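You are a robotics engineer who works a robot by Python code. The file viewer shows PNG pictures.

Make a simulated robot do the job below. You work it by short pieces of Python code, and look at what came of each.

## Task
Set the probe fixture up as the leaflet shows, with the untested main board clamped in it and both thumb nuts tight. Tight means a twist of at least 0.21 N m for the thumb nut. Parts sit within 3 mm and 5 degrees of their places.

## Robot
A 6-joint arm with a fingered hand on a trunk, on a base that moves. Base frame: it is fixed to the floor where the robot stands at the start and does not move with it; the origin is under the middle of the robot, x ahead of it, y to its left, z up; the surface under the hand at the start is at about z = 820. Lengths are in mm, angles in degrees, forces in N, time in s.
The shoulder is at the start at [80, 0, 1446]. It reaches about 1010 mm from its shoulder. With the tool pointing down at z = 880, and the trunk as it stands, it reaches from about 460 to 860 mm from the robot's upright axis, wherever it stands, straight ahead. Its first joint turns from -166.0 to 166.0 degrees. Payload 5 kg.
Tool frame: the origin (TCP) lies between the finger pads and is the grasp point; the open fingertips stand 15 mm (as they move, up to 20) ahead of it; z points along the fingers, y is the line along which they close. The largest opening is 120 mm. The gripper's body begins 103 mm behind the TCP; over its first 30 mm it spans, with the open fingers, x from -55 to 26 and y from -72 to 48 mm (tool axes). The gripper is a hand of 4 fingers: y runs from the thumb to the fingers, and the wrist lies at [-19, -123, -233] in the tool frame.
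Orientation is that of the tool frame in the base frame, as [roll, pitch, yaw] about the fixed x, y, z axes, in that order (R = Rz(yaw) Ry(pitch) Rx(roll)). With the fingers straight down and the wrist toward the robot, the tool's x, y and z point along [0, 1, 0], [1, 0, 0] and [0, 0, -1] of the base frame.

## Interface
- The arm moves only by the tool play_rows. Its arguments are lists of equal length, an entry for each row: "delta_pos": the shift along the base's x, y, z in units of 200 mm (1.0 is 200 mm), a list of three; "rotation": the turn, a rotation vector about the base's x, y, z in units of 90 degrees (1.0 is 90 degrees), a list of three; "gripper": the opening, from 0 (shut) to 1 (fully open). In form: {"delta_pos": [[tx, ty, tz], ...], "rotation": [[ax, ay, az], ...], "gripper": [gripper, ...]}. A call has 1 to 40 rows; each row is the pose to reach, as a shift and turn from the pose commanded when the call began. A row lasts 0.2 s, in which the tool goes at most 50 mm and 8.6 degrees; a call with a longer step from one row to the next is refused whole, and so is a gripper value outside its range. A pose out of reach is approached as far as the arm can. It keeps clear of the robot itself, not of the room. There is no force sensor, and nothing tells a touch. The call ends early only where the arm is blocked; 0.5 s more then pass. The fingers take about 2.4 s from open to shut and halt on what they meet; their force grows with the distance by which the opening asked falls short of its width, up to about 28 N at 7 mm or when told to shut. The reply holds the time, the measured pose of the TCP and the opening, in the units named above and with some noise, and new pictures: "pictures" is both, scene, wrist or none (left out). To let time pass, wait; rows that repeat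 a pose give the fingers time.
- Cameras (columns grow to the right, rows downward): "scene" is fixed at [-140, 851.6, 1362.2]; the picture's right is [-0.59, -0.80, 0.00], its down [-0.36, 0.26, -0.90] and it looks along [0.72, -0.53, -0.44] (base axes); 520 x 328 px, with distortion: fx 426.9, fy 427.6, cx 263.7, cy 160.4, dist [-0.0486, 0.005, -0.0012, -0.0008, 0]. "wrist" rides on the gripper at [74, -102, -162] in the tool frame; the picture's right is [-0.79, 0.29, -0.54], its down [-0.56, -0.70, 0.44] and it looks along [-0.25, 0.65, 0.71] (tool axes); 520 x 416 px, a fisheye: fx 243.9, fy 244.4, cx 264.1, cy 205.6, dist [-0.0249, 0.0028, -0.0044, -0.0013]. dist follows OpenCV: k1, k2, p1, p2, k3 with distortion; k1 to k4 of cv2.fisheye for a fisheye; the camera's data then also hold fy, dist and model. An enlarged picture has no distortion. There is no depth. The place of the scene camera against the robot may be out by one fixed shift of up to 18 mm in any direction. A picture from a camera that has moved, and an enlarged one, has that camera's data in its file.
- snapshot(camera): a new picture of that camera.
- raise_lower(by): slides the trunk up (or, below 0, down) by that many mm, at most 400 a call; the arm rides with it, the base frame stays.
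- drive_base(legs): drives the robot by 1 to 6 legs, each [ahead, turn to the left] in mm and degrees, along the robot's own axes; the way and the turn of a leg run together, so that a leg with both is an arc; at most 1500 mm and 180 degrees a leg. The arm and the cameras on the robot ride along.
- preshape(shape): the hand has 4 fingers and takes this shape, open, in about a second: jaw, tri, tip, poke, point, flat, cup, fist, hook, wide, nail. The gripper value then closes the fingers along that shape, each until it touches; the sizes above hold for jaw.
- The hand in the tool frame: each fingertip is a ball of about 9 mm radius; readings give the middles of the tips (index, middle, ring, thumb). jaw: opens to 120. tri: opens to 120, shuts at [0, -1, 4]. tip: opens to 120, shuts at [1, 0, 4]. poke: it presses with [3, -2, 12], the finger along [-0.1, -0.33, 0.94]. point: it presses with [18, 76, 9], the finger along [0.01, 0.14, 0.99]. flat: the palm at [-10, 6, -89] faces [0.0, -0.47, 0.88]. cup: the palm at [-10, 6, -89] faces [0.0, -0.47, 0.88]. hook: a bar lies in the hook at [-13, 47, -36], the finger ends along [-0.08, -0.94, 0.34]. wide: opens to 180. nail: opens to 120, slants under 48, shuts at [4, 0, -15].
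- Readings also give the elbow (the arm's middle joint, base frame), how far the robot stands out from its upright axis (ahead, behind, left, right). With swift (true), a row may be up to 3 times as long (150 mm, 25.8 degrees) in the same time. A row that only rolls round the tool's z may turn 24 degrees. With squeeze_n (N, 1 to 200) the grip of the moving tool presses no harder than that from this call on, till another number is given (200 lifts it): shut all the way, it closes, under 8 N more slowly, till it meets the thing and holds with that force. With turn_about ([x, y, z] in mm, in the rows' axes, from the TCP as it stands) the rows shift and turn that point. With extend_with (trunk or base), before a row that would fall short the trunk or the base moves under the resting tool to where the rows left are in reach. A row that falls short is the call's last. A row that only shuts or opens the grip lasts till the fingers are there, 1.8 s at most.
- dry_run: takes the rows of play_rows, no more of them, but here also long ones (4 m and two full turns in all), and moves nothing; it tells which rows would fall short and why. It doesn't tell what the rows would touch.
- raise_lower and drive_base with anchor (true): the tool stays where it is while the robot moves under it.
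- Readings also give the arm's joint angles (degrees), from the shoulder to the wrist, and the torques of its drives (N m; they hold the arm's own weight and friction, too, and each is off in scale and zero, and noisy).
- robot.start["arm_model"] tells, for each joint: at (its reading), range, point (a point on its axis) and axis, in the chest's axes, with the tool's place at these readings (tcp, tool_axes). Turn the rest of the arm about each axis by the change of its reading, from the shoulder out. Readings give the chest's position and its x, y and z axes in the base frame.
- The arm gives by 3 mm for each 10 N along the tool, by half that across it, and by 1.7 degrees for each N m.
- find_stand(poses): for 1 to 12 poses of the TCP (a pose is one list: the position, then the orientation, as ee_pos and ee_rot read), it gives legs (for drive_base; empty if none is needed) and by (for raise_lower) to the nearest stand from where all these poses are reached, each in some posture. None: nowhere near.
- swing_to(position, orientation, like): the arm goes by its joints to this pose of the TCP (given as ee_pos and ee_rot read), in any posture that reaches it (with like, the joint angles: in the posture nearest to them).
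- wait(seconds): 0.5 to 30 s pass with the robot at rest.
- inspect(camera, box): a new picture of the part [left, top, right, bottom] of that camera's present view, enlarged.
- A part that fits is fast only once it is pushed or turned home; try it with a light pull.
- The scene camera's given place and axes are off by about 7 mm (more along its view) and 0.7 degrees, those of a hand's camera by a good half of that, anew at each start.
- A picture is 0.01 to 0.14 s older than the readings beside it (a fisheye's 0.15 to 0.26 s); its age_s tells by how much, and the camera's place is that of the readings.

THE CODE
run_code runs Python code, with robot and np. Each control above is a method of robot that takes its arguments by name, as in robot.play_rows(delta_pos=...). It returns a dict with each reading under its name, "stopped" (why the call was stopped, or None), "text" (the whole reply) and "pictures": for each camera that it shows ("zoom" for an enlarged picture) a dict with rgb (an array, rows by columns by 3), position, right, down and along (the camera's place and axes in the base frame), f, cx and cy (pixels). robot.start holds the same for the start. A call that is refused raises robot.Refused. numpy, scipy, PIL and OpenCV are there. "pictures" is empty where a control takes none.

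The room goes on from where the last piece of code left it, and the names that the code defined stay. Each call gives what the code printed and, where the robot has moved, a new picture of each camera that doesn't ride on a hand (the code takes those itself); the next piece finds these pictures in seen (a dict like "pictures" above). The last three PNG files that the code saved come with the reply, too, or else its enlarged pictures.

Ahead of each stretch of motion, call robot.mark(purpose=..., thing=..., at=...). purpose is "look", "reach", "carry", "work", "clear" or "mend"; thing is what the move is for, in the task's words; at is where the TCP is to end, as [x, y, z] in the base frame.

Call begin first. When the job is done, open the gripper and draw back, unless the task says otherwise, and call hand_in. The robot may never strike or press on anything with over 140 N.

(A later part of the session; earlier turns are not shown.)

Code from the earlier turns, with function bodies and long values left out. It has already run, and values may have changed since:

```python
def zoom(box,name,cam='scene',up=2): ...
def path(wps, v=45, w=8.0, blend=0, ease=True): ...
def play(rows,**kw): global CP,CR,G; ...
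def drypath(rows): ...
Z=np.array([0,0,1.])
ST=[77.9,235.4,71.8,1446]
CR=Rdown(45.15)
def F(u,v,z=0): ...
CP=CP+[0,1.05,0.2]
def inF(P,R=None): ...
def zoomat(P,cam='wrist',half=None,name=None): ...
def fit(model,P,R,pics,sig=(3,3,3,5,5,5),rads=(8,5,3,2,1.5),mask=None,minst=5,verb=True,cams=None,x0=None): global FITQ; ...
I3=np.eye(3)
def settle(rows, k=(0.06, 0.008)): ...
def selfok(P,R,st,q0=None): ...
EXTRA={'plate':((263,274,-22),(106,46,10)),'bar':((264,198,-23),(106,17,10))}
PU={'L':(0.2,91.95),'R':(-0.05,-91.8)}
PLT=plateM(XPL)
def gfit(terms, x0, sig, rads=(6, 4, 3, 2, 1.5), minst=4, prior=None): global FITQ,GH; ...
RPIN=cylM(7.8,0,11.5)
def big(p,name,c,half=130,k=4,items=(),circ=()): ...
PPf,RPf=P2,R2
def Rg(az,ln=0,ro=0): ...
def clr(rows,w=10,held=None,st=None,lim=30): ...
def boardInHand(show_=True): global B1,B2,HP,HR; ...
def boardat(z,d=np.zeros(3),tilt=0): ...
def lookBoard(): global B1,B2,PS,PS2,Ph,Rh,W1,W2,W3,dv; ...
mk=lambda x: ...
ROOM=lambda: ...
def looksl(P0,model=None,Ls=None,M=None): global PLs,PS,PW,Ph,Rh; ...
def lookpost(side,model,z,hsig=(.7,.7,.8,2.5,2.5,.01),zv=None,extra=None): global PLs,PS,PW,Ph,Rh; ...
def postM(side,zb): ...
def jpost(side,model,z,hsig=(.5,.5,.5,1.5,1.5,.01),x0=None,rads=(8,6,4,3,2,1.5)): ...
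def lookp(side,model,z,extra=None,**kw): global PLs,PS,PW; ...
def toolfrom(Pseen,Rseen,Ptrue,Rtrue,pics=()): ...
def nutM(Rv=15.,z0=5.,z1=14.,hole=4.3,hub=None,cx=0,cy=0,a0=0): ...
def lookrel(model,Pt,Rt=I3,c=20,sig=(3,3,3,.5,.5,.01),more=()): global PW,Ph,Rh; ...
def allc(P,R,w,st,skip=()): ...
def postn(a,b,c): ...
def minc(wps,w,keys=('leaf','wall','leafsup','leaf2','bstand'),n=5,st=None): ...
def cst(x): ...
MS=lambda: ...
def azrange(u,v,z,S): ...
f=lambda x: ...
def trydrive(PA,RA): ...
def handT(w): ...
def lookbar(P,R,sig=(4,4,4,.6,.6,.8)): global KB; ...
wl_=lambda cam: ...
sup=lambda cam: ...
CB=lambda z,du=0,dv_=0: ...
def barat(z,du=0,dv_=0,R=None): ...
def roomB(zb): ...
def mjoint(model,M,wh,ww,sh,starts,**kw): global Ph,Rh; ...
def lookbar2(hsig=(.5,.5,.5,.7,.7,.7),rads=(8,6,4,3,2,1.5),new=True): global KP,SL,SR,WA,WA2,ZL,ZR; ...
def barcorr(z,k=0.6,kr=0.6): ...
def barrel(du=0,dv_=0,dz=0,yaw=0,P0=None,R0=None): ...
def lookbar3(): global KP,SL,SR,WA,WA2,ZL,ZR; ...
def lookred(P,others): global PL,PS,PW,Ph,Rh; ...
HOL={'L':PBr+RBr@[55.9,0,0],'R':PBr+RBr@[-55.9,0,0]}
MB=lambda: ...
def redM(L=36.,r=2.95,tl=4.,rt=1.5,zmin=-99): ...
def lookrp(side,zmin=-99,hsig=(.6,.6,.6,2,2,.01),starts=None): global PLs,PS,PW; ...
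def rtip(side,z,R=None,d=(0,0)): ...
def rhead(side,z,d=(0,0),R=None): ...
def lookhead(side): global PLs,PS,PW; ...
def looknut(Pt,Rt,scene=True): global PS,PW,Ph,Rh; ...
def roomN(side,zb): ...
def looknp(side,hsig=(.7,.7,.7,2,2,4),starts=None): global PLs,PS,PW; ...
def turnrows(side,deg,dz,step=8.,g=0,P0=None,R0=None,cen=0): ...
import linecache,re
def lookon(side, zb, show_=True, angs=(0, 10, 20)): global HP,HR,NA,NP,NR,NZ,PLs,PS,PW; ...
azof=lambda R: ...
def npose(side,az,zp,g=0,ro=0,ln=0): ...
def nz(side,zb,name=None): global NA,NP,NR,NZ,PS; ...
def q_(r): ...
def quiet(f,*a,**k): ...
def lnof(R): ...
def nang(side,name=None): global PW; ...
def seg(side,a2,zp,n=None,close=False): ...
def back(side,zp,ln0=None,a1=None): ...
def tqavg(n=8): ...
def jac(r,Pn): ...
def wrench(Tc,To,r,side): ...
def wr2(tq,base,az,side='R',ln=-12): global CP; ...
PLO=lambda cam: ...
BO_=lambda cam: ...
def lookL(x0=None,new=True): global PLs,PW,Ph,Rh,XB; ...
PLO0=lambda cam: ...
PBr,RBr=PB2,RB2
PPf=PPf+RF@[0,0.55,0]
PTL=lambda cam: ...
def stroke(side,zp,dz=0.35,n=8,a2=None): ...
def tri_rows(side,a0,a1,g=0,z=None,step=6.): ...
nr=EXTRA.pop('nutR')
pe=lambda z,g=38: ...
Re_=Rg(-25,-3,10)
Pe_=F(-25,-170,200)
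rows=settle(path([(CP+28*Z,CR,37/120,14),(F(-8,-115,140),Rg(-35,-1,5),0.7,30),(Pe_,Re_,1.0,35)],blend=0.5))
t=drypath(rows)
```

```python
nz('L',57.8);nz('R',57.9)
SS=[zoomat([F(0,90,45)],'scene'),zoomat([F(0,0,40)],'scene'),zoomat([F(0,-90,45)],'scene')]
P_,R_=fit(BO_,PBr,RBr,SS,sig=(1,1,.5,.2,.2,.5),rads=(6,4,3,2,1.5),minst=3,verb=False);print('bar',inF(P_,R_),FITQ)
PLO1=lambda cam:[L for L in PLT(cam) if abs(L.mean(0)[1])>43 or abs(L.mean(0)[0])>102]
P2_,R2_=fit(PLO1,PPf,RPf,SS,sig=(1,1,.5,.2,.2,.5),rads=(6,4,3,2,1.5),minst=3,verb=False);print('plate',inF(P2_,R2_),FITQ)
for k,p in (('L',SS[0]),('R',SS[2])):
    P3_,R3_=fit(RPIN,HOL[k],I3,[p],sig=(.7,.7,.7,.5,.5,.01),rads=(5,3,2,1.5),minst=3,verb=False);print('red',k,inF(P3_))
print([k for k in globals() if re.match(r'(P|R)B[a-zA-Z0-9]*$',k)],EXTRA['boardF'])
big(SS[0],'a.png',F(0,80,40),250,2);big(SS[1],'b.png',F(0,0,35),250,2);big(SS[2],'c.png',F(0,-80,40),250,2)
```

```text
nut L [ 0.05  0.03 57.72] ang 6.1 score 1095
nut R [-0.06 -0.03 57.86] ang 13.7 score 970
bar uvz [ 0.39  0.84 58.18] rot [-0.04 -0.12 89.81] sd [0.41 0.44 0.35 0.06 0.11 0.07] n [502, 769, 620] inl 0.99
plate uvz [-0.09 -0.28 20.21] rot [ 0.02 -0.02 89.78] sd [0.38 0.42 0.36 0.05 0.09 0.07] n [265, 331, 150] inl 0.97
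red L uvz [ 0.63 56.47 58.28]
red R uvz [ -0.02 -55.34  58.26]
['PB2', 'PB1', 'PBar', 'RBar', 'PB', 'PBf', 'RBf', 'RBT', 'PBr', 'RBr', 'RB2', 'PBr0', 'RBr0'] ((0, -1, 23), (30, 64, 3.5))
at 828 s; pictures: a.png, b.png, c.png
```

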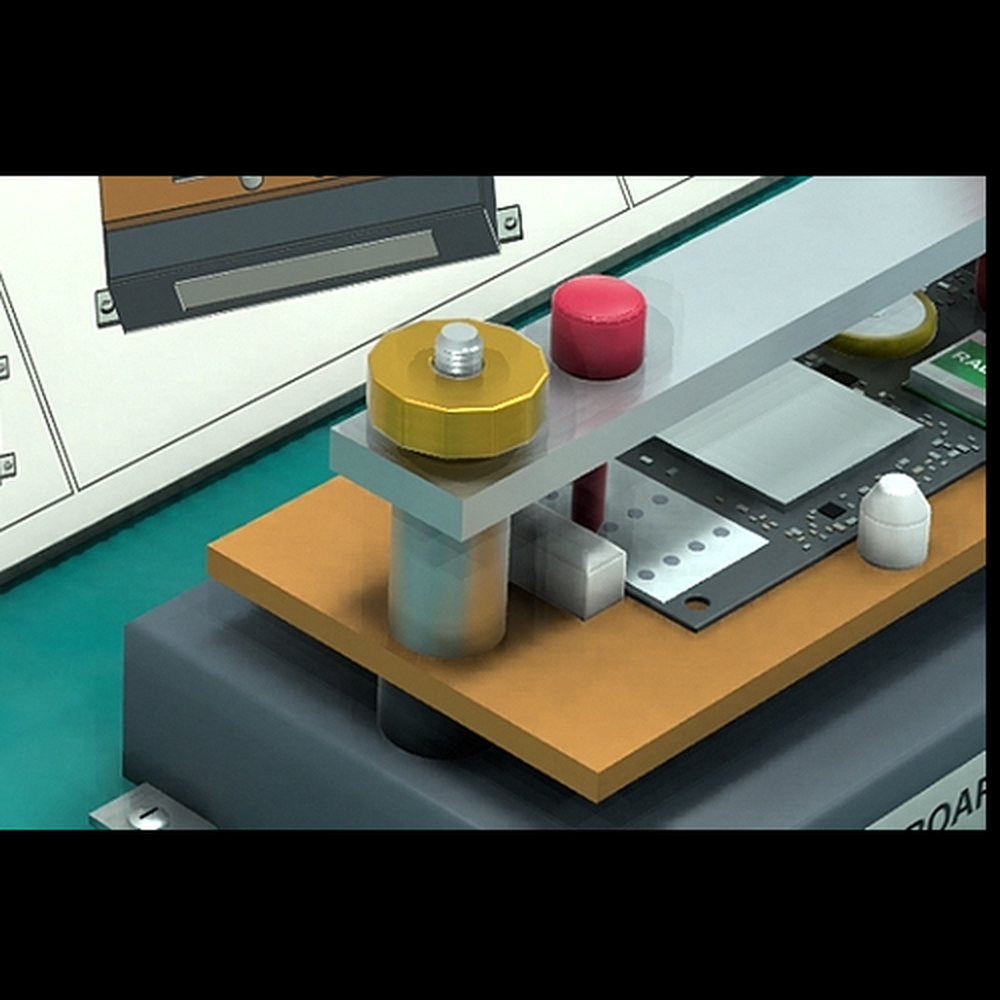

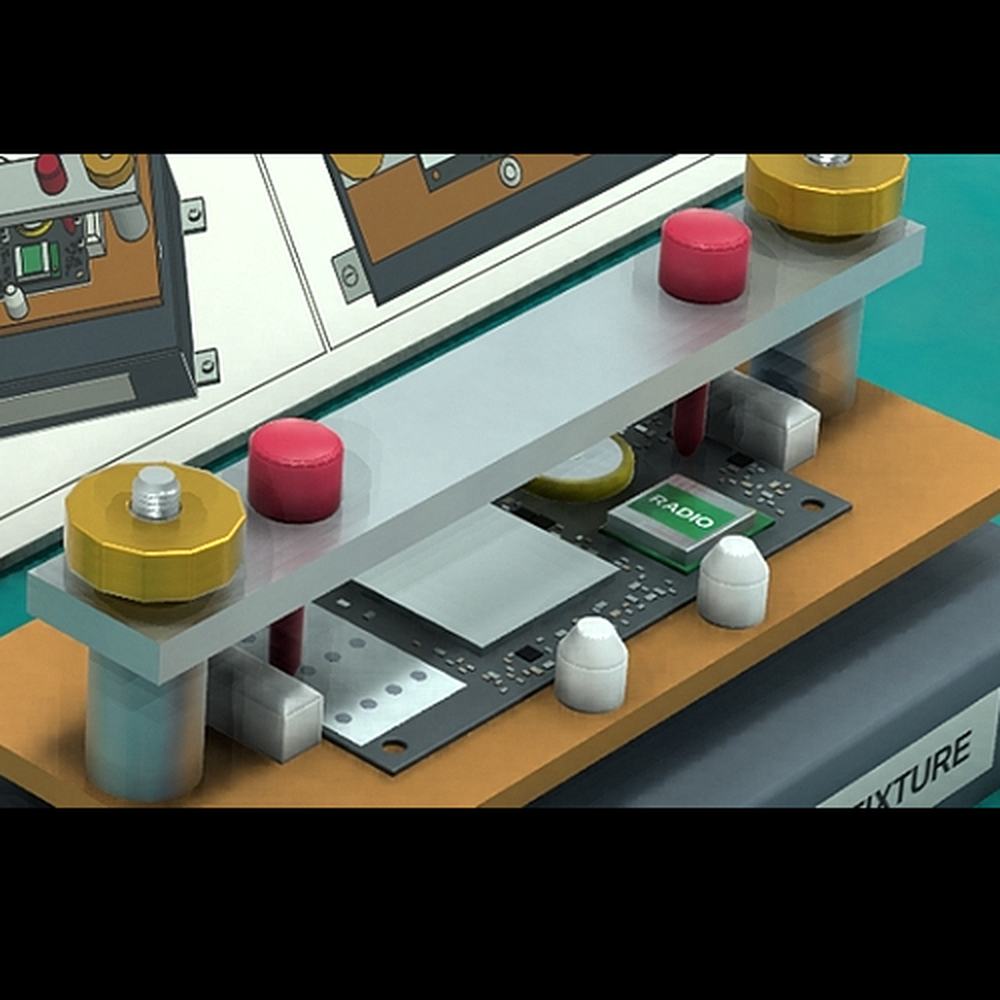

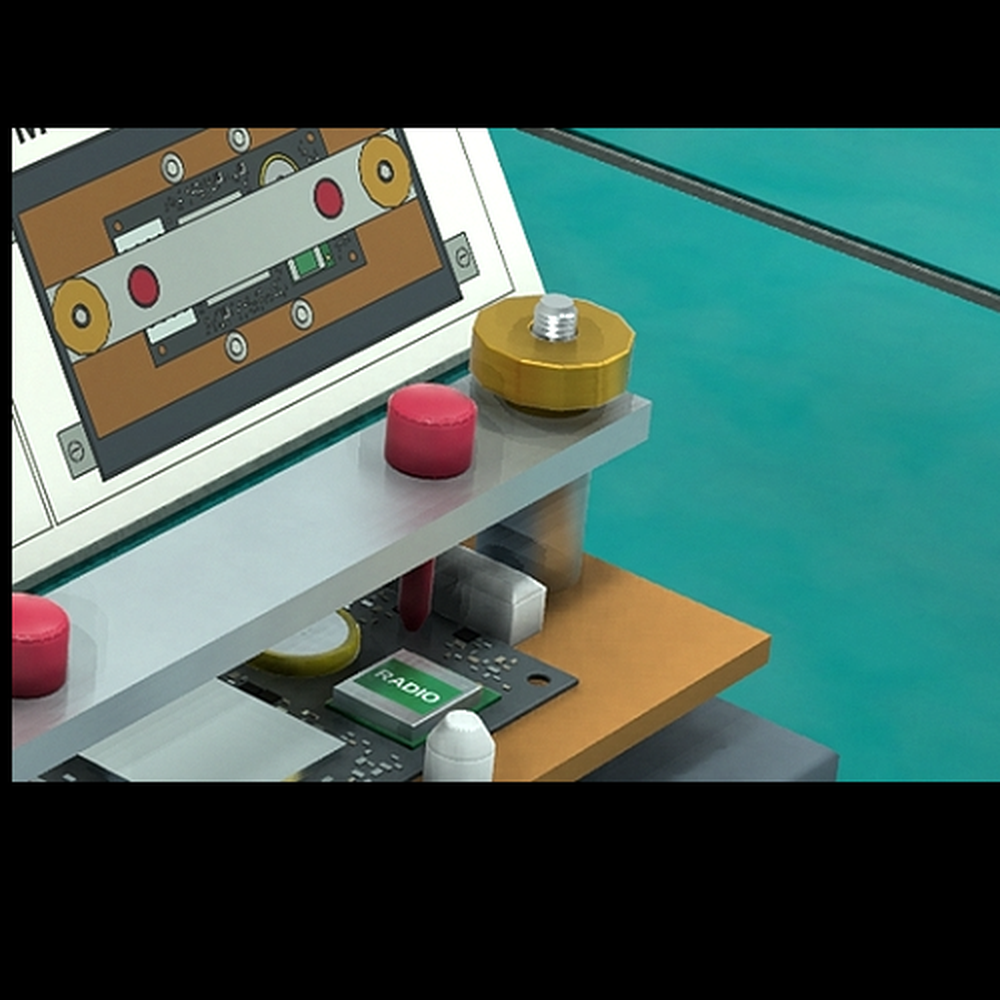

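Request:
hand_in()

```text
Handed in.
```

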